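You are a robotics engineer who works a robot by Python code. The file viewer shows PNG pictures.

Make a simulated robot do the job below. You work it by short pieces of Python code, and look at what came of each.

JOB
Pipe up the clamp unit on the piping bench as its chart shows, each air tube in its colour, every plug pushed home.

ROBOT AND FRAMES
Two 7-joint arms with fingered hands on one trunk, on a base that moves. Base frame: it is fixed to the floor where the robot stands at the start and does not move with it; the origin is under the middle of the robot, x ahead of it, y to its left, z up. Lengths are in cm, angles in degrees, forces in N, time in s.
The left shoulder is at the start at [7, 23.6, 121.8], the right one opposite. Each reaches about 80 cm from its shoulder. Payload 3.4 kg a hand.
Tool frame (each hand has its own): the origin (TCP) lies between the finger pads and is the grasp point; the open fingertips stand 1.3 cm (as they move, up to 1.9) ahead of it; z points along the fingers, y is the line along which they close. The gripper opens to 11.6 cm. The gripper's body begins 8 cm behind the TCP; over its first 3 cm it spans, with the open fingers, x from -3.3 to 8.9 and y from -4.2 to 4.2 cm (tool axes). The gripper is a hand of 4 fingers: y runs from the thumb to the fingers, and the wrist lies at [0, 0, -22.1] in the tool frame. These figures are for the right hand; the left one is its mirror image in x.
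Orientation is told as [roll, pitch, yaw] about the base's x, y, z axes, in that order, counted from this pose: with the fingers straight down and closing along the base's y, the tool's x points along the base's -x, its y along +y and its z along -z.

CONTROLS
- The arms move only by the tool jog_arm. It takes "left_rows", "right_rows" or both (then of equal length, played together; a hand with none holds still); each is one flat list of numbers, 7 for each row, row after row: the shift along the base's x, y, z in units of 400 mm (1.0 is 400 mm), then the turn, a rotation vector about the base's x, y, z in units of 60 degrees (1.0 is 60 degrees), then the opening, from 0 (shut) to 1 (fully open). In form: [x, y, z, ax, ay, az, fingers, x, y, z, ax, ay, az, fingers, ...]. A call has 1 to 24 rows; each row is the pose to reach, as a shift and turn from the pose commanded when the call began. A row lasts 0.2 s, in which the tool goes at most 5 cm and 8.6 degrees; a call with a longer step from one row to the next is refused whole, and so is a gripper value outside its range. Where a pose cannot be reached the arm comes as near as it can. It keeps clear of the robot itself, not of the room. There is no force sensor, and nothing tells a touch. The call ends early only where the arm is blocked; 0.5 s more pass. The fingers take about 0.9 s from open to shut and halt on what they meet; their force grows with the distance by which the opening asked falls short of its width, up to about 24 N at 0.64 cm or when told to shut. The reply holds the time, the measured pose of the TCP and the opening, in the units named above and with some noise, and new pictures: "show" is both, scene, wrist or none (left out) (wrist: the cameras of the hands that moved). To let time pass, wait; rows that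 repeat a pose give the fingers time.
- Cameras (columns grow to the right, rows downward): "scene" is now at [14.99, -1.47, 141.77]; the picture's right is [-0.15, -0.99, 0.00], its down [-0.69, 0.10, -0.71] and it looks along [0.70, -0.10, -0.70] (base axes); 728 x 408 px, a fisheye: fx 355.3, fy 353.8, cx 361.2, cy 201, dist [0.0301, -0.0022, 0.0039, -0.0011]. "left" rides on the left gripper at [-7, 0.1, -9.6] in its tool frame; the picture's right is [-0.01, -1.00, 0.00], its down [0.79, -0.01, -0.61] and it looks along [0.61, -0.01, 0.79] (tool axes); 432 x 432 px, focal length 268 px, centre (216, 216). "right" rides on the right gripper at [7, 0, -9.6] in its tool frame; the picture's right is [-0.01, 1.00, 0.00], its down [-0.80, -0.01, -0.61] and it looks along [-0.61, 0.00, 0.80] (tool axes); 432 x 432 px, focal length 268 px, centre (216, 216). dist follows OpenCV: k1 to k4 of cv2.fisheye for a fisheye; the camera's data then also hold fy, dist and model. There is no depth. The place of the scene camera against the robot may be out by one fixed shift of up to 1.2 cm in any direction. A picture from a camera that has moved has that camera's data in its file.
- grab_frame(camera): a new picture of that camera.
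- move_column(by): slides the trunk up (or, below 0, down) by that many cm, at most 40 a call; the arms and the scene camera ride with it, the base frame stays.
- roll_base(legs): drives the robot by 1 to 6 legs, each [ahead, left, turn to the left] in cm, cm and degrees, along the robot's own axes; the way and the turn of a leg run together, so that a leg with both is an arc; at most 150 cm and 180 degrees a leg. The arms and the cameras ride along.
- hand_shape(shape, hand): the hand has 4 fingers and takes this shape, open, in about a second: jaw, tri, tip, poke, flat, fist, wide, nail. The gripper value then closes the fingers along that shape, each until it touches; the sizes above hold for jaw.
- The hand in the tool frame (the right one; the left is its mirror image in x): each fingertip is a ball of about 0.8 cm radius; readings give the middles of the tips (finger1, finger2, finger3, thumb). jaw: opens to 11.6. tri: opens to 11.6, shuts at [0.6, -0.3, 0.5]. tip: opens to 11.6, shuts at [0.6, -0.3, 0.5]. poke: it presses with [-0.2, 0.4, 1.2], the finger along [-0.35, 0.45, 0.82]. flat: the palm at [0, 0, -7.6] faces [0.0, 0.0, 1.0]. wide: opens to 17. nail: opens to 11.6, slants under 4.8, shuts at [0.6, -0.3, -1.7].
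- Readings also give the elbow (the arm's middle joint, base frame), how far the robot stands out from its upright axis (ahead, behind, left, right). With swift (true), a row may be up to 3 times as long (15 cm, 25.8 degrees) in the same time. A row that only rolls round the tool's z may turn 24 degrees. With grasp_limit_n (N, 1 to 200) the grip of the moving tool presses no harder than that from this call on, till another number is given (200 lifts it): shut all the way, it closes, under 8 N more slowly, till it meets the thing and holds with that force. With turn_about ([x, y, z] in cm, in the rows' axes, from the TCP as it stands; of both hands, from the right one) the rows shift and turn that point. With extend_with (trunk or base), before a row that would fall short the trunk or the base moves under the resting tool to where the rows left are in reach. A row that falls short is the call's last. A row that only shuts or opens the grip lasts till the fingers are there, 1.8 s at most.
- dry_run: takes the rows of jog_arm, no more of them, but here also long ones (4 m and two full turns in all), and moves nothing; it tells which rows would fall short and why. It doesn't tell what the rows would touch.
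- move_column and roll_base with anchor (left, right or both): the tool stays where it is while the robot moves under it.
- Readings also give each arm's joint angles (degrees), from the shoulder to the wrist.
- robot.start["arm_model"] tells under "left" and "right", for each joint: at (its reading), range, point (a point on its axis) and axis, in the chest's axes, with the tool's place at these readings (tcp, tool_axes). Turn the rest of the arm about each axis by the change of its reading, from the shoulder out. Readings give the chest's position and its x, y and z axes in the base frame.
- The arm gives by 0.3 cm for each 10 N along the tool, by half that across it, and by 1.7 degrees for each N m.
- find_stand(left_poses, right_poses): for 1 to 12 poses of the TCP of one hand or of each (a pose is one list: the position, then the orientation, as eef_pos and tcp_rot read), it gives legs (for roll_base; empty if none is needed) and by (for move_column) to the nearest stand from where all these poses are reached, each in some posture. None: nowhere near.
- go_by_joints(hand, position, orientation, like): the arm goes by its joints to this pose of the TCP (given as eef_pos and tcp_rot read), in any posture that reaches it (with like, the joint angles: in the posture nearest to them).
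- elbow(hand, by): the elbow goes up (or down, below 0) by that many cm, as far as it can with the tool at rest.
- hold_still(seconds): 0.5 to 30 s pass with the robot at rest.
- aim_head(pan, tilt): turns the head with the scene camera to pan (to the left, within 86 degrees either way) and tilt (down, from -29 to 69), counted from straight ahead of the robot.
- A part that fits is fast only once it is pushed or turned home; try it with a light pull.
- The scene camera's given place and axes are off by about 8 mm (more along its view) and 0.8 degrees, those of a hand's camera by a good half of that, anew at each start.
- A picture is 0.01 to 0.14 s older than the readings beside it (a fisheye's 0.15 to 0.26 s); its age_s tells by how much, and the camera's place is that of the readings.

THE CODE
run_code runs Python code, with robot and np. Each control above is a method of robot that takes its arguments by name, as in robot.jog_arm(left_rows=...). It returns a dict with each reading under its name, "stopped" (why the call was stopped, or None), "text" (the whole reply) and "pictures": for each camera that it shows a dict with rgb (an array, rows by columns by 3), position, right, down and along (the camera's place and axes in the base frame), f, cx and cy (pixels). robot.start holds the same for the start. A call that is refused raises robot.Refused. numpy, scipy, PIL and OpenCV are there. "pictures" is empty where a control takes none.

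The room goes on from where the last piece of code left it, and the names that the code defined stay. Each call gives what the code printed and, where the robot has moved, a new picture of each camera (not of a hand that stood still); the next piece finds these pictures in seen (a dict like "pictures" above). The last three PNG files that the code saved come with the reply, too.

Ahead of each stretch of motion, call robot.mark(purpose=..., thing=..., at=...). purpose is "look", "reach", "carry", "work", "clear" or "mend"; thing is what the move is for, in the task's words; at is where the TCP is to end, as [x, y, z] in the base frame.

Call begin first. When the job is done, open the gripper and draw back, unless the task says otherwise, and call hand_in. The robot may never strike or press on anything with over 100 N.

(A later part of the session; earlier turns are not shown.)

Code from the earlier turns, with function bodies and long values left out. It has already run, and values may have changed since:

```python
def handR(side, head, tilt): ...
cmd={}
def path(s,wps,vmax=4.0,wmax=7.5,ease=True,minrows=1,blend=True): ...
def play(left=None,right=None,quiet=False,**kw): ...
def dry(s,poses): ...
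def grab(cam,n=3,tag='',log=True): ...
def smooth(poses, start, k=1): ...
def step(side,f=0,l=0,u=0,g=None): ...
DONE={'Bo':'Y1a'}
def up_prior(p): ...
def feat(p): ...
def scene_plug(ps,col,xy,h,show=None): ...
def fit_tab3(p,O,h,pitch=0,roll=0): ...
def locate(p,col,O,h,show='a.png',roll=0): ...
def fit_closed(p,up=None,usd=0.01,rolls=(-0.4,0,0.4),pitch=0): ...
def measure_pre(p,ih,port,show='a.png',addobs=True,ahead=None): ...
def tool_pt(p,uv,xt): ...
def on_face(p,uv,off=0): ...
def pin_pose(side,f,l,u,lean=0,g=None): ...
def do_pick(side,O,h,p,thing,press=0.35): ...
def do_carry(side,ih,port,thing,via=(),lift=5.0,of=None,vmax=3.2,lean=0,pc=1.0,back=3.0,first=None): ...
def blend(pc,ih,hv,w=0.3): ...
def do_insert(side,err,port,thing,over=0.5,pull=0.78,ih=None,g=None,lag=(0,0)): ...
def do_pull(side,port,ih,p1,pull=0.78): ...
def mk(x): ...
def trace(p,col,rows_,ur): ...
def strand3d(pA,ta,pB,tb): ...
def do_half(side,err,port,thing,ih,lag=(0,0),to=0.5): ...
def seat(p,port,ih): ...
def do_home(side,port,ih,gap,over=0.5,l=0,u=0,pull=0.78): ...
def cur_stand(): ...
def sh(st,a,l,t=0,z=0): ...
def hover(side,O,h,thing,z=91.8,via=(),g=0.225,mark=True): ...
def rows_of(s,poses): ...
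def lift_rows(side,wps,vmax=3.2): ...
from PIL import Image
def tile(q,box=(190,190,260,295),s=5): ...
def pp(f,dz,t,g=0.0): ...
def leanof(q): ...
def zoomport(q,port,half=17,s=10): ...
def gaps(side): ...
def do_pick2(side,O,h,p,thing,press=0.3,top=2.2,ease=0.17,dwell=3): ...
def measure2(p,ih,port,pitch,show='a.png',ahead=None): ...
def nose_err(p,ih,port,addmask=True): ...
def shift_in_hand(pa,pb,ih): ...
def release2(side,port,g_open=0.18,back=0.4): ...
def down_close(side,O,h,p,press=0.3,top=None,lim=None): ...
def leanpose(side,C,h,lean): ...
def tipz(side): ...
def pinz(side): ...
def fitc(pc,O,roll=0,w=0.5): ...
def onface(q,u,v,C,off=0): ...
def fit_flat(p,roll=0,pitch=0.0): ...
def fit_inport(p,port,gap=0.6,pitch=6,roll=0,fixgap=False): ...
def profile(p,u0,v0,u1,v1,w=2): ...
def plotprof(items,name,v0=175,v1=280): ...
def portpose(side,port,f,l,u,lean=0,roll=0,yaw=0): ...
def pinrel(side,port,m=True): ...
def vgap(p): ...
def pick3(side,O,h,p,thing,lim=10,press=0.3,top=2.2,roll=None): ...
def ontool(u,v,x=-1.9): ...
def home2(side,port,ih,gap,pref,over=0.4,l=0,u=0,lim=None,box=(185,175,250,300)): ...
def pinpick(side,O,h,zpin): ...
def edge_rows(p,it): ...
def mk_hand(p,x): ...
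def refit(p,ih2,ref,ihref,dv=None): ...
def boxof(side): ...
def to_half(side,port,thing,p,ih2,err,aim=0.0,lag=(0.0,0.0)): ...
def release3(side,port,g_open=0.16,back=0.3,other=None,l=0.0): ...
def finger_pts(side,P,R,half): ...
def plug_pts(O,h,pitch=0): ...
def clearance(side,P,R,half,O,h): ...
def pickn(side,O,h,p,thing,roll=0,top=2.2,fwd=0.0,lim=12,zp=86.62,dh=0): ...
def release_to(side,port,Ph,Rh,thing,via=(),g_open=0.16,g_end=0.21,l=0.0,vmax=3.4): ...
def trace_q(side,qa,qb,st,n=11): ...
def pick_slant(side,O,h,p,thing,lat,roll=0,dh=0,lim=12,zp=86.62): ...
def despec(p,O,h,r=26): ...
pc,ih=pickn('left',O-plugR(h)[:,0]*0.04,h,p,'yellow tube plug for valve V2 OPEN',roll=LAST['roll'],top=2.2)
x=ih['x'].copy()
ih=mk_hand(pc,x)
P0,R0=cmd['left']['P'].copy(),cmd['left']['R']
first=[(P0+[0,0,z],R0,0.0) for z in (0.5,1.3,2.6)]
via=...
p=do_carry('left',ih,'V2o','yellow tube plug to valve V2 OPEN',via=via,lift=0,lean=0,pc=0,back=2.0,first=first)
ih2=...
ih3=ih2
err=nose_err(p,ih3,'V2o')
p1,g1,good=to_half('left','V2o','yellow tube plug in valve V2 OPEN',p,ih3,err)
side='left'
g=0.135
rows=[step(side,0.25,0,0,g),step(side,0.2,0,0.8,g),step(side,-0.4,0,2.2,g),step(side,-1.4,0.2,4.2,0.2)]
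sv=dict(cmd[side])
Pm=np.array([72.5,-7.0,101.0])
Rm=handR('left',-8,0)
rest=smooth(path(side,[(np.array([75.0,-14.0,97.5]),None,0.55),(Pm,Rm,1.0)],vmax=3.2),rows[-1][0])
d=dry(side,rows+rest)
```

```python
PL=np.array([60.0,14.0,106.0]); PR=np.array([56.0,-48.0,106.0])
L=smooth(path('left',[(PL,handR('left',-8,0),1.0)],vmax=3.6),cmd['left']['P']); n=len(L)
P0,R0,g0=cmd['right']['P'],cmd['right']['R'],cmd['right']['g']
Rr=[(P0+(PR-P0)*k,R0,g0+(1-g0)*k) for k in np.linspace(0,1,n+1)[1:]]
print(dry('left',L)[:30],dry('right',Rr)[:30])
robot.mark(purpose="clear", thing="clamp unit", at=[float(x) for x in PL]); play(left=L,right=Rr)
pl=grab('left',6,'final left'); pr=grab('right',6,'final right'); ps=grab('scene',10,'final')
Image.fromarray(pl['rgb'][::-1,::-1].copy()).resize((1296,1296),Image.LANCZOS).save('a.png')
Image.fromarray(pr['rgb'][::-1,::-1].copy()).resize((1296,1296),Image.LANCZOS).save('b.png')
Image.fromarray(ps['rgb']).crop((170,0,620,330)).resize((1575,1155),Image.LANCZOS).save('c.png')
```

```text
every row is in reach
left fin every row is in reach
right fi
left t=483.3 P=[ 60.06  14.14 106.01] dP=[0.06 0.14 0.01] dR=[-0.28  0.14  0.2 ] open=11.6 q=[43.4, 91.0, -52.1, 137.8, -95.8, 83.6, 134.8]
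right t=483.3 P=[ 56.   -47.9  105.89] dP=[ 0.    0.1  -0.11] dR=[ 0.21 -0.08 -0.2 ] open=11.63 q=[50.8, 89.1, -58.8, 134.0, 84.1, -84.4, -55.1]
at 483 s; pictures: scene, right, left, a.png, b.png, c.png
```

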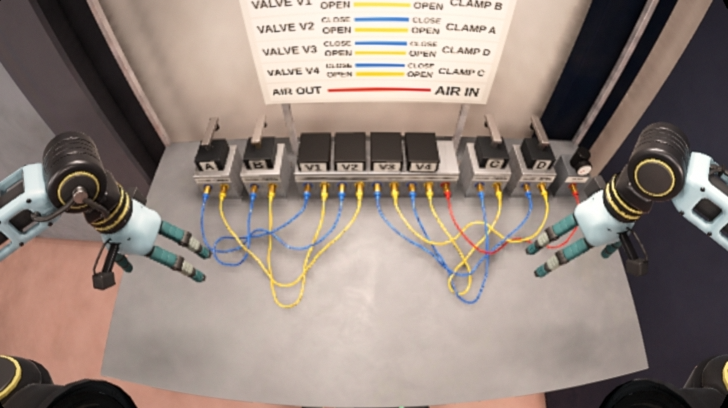

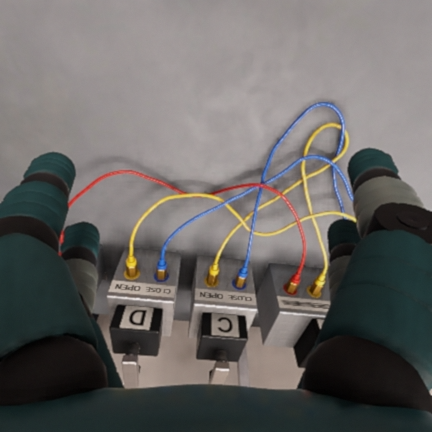

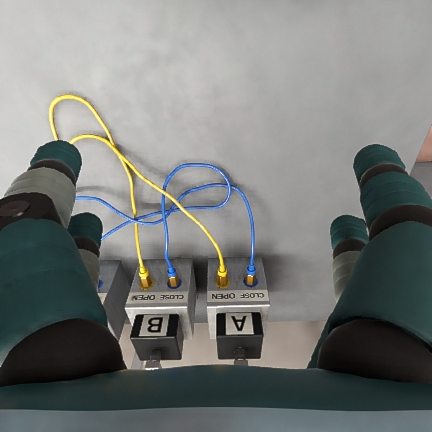

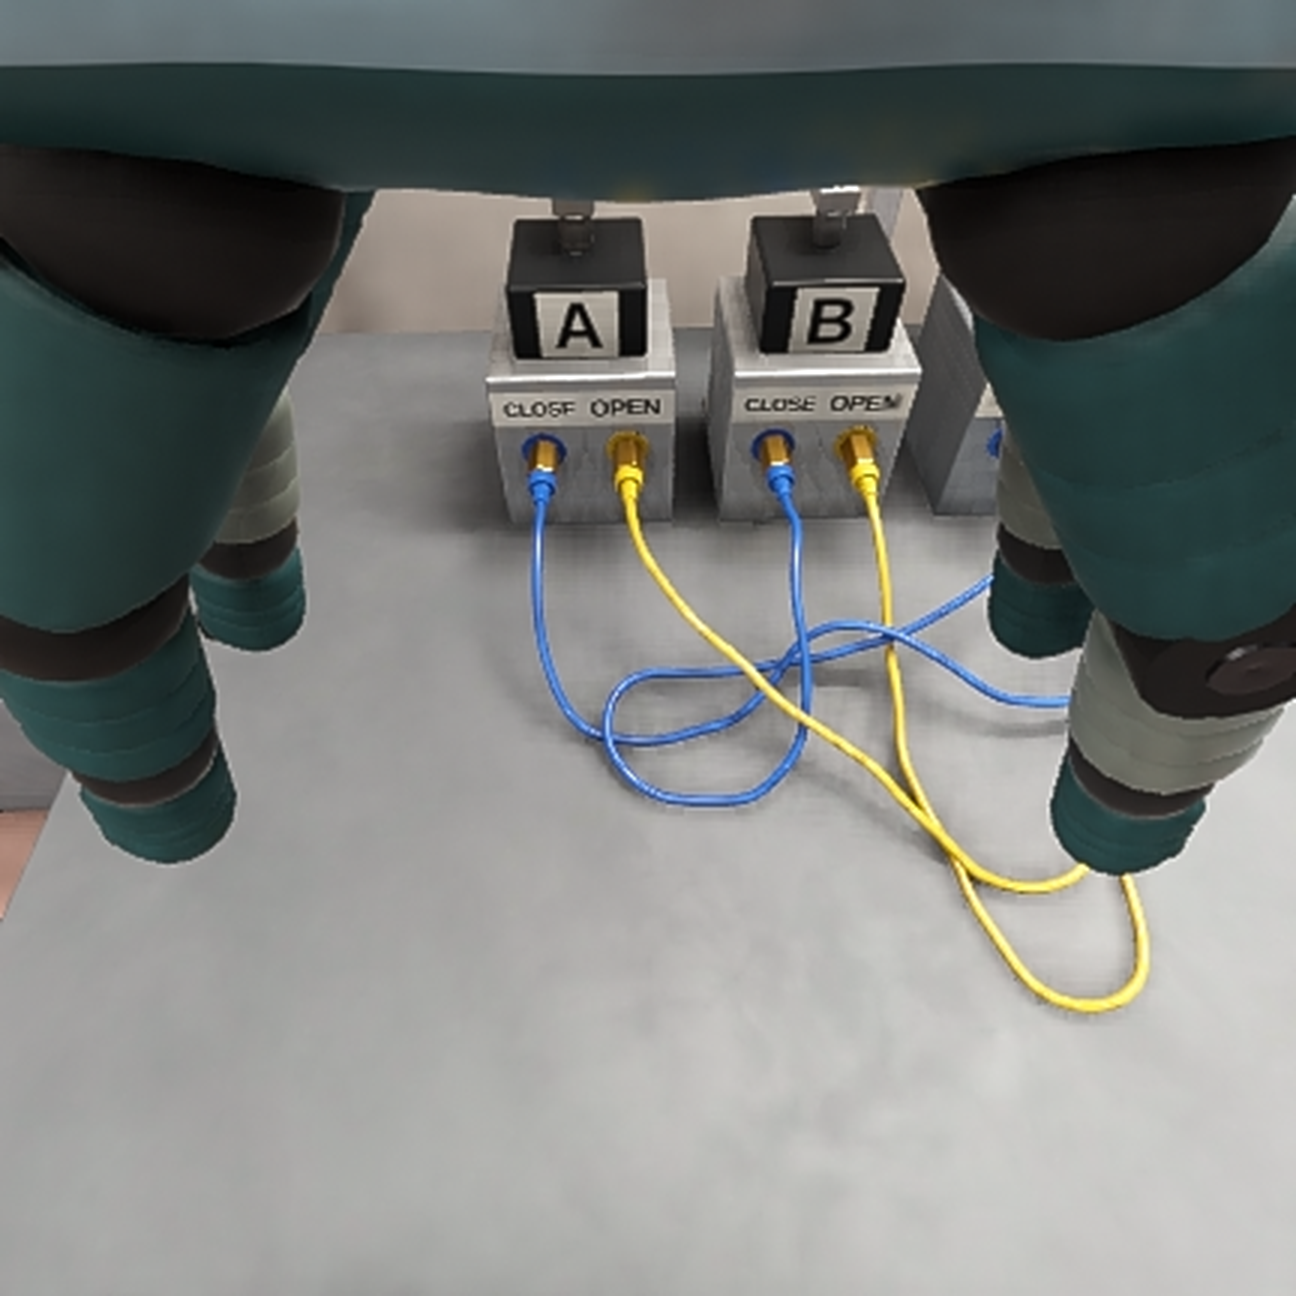

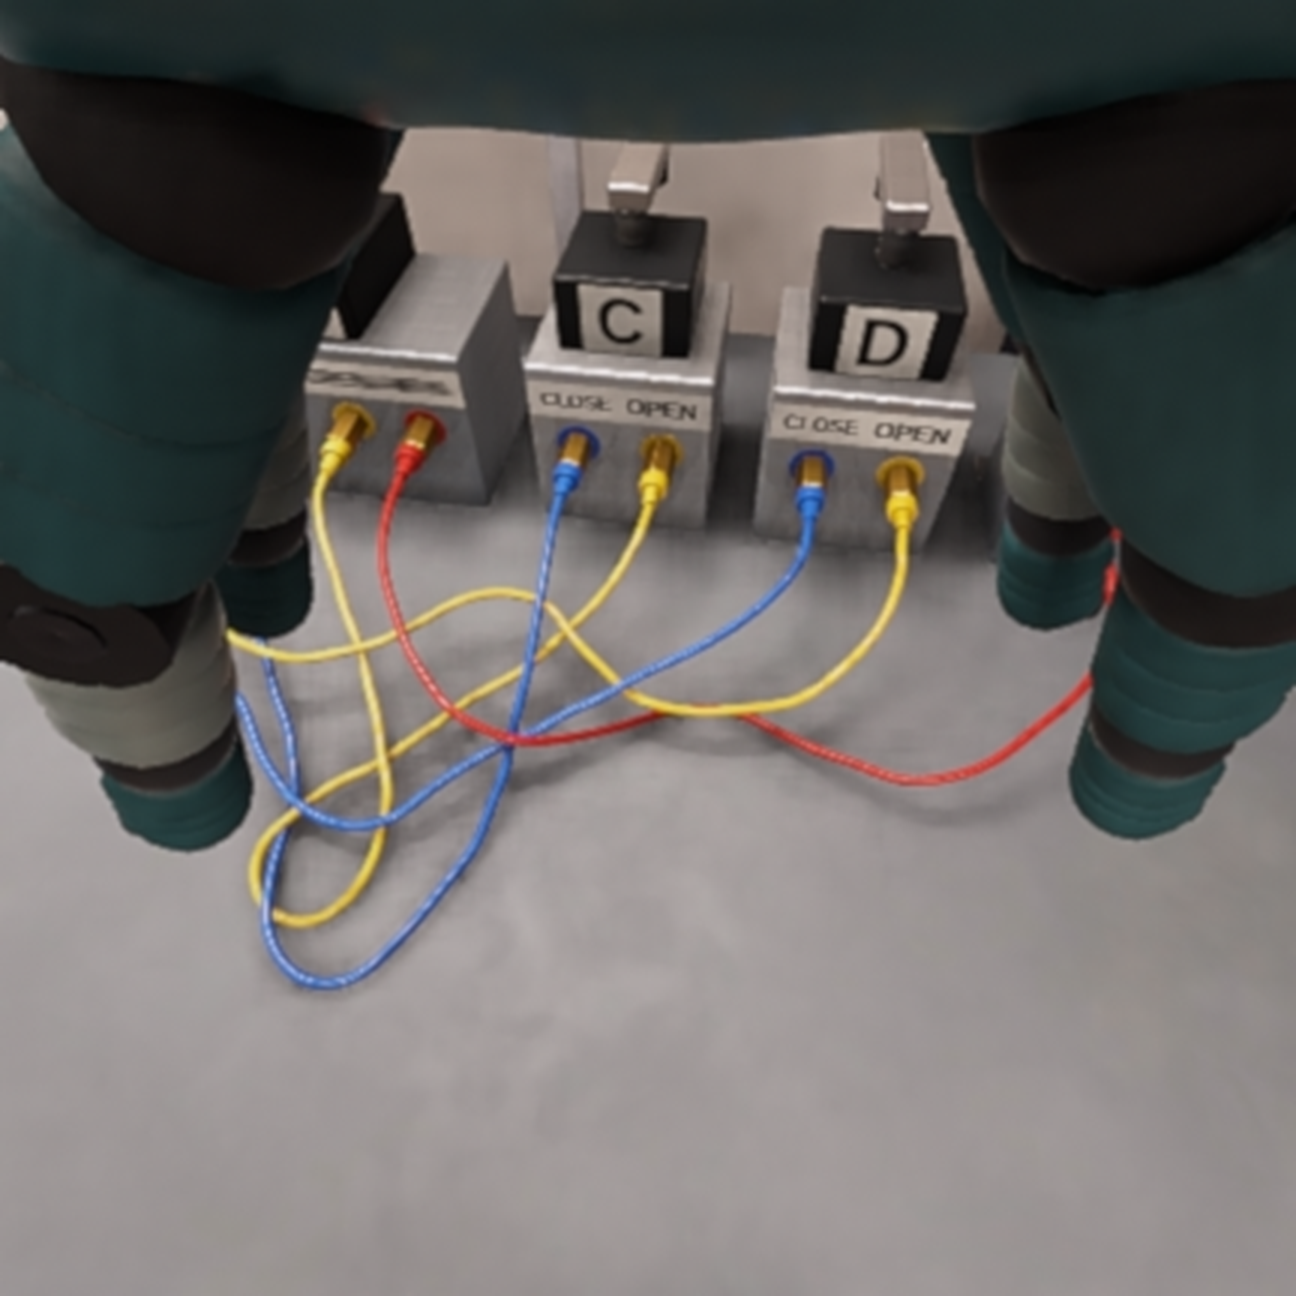

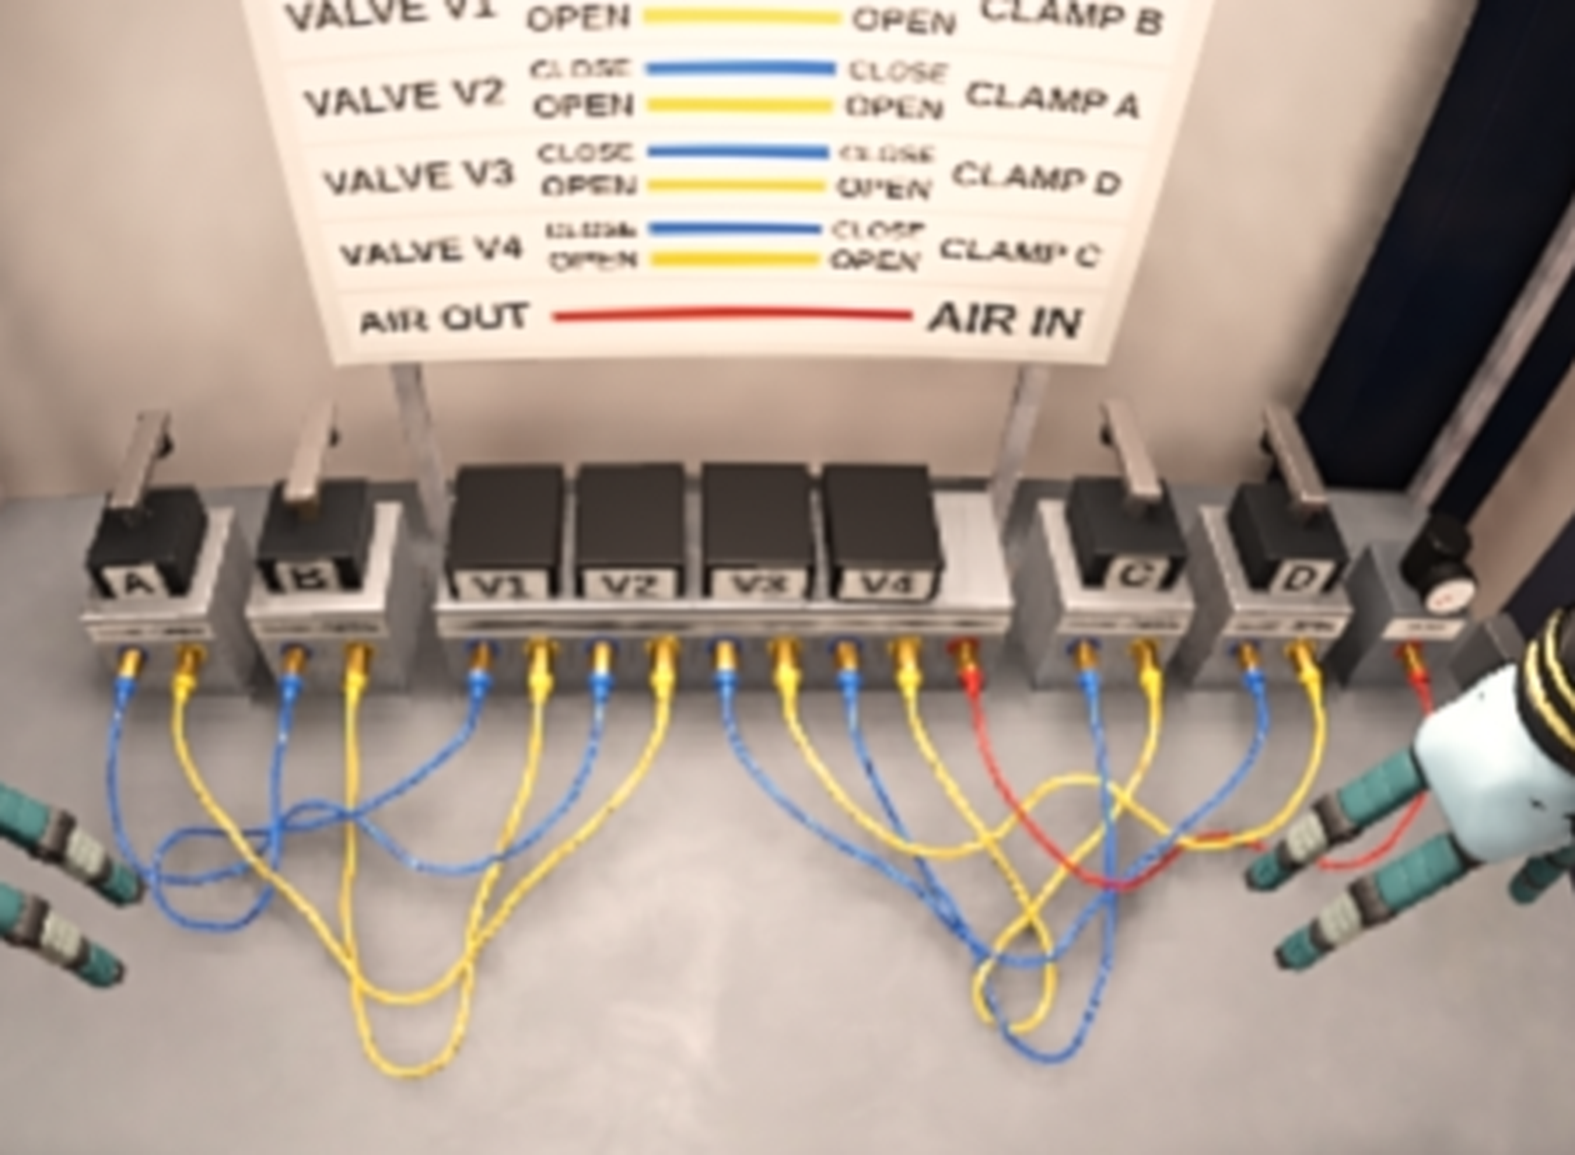

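```python
def strip_(p,box,s): 
    return np.array(Image.fromarray(p['rgb']).crop(box).resize(((box[2]-box[0])*s,(box[3]-box[1])*s),Image.LANCZOS))
a=strip_(ps,(195,178,395,208),8); b=strip_(ps,(385,178,585,208),8)
c=strip_(pr,(120,252,340,302),7)[::-1,::-1]; c=np.pad(c,((0,0),(0,1600-c.shape[1]),(0,0)))
d=strip_(pl,(130,258,270,298),10)[::-1,::-1]; d=np.pad(d,((0,0),(0,1600-d.shape[1]),(0,0)))
Image.fromarray(np.vstack([a,b,c,d])).save('a.png'); print(sorted(DONE),len(DONE))
```

```text
['Ac', 'Ao', 'Bc', 'Bo', 'Cc', 'Co', 'Dc', 'Do', 'IN', 'OUT', 'V1c', 'V1o', 'V2c', 'V2o', 'V3c', 'V3o', 'V4c', 'V4o'] 18
at 483 s; pictures: a.png
```

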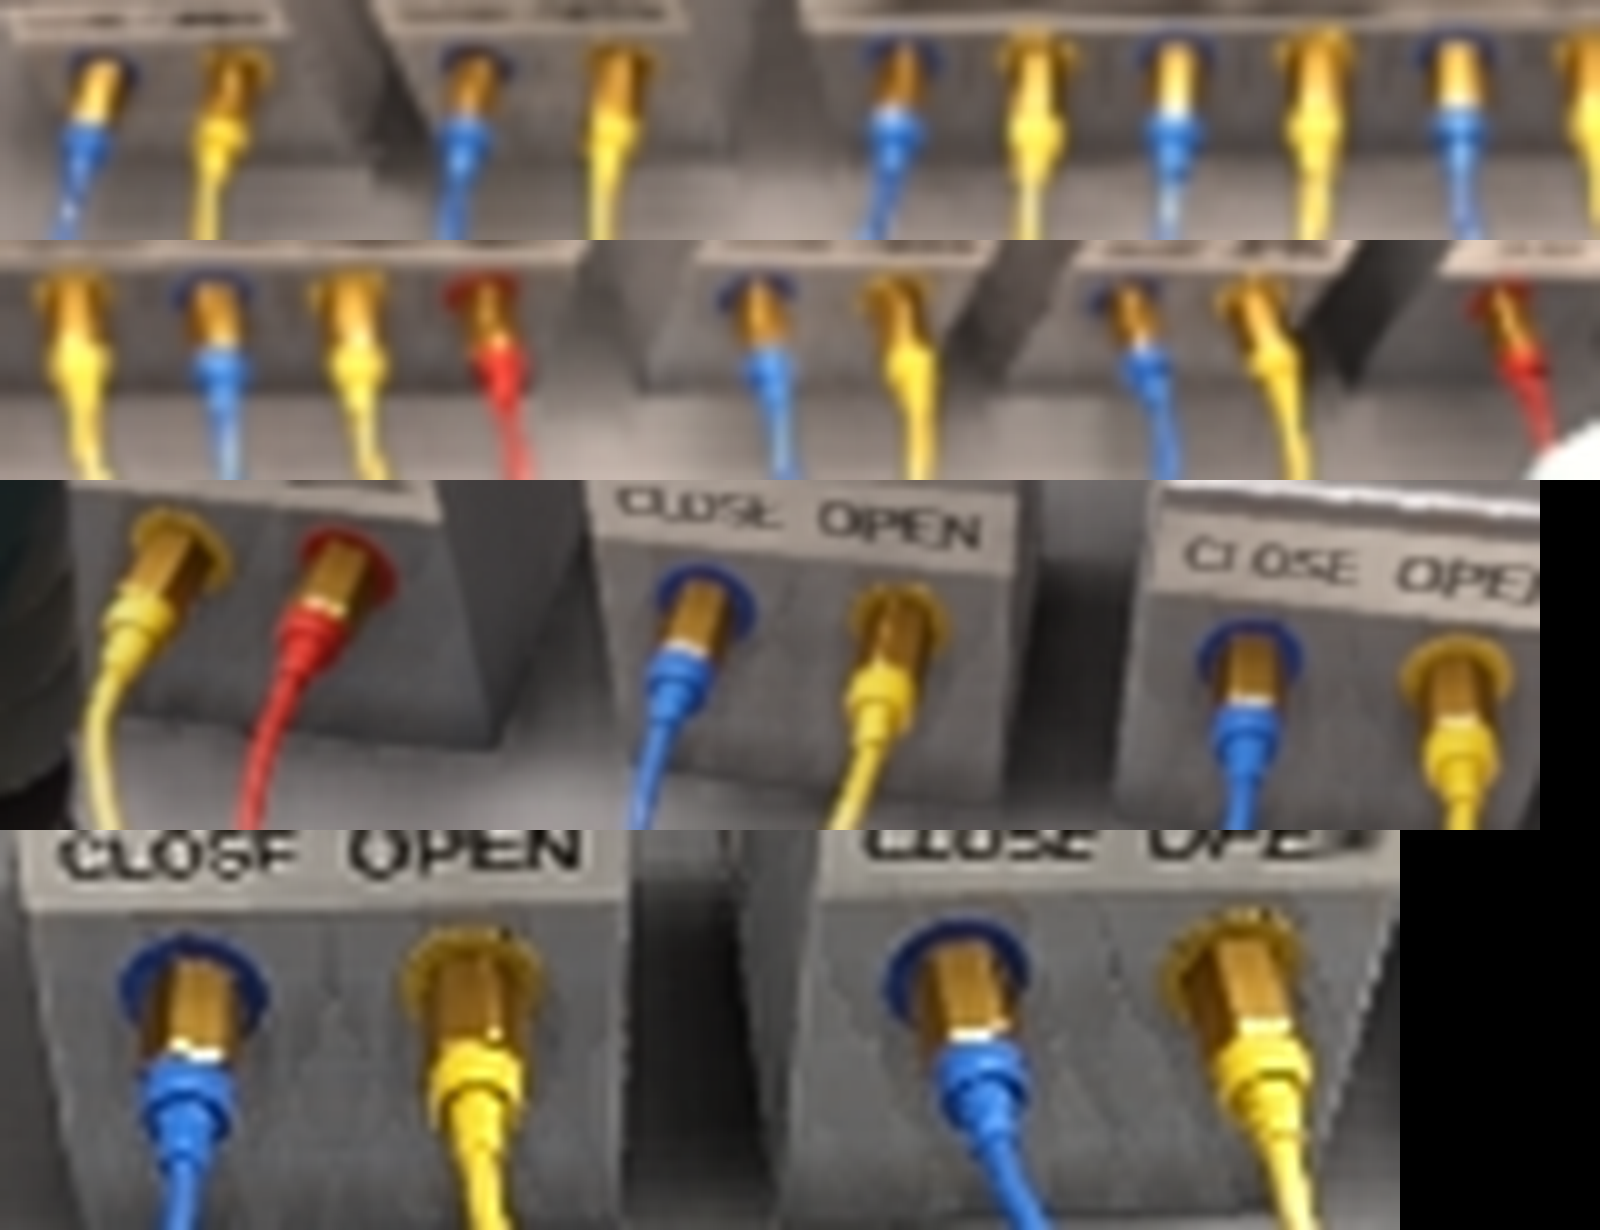

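Request:
hand_in()

```text
Handed in.
```

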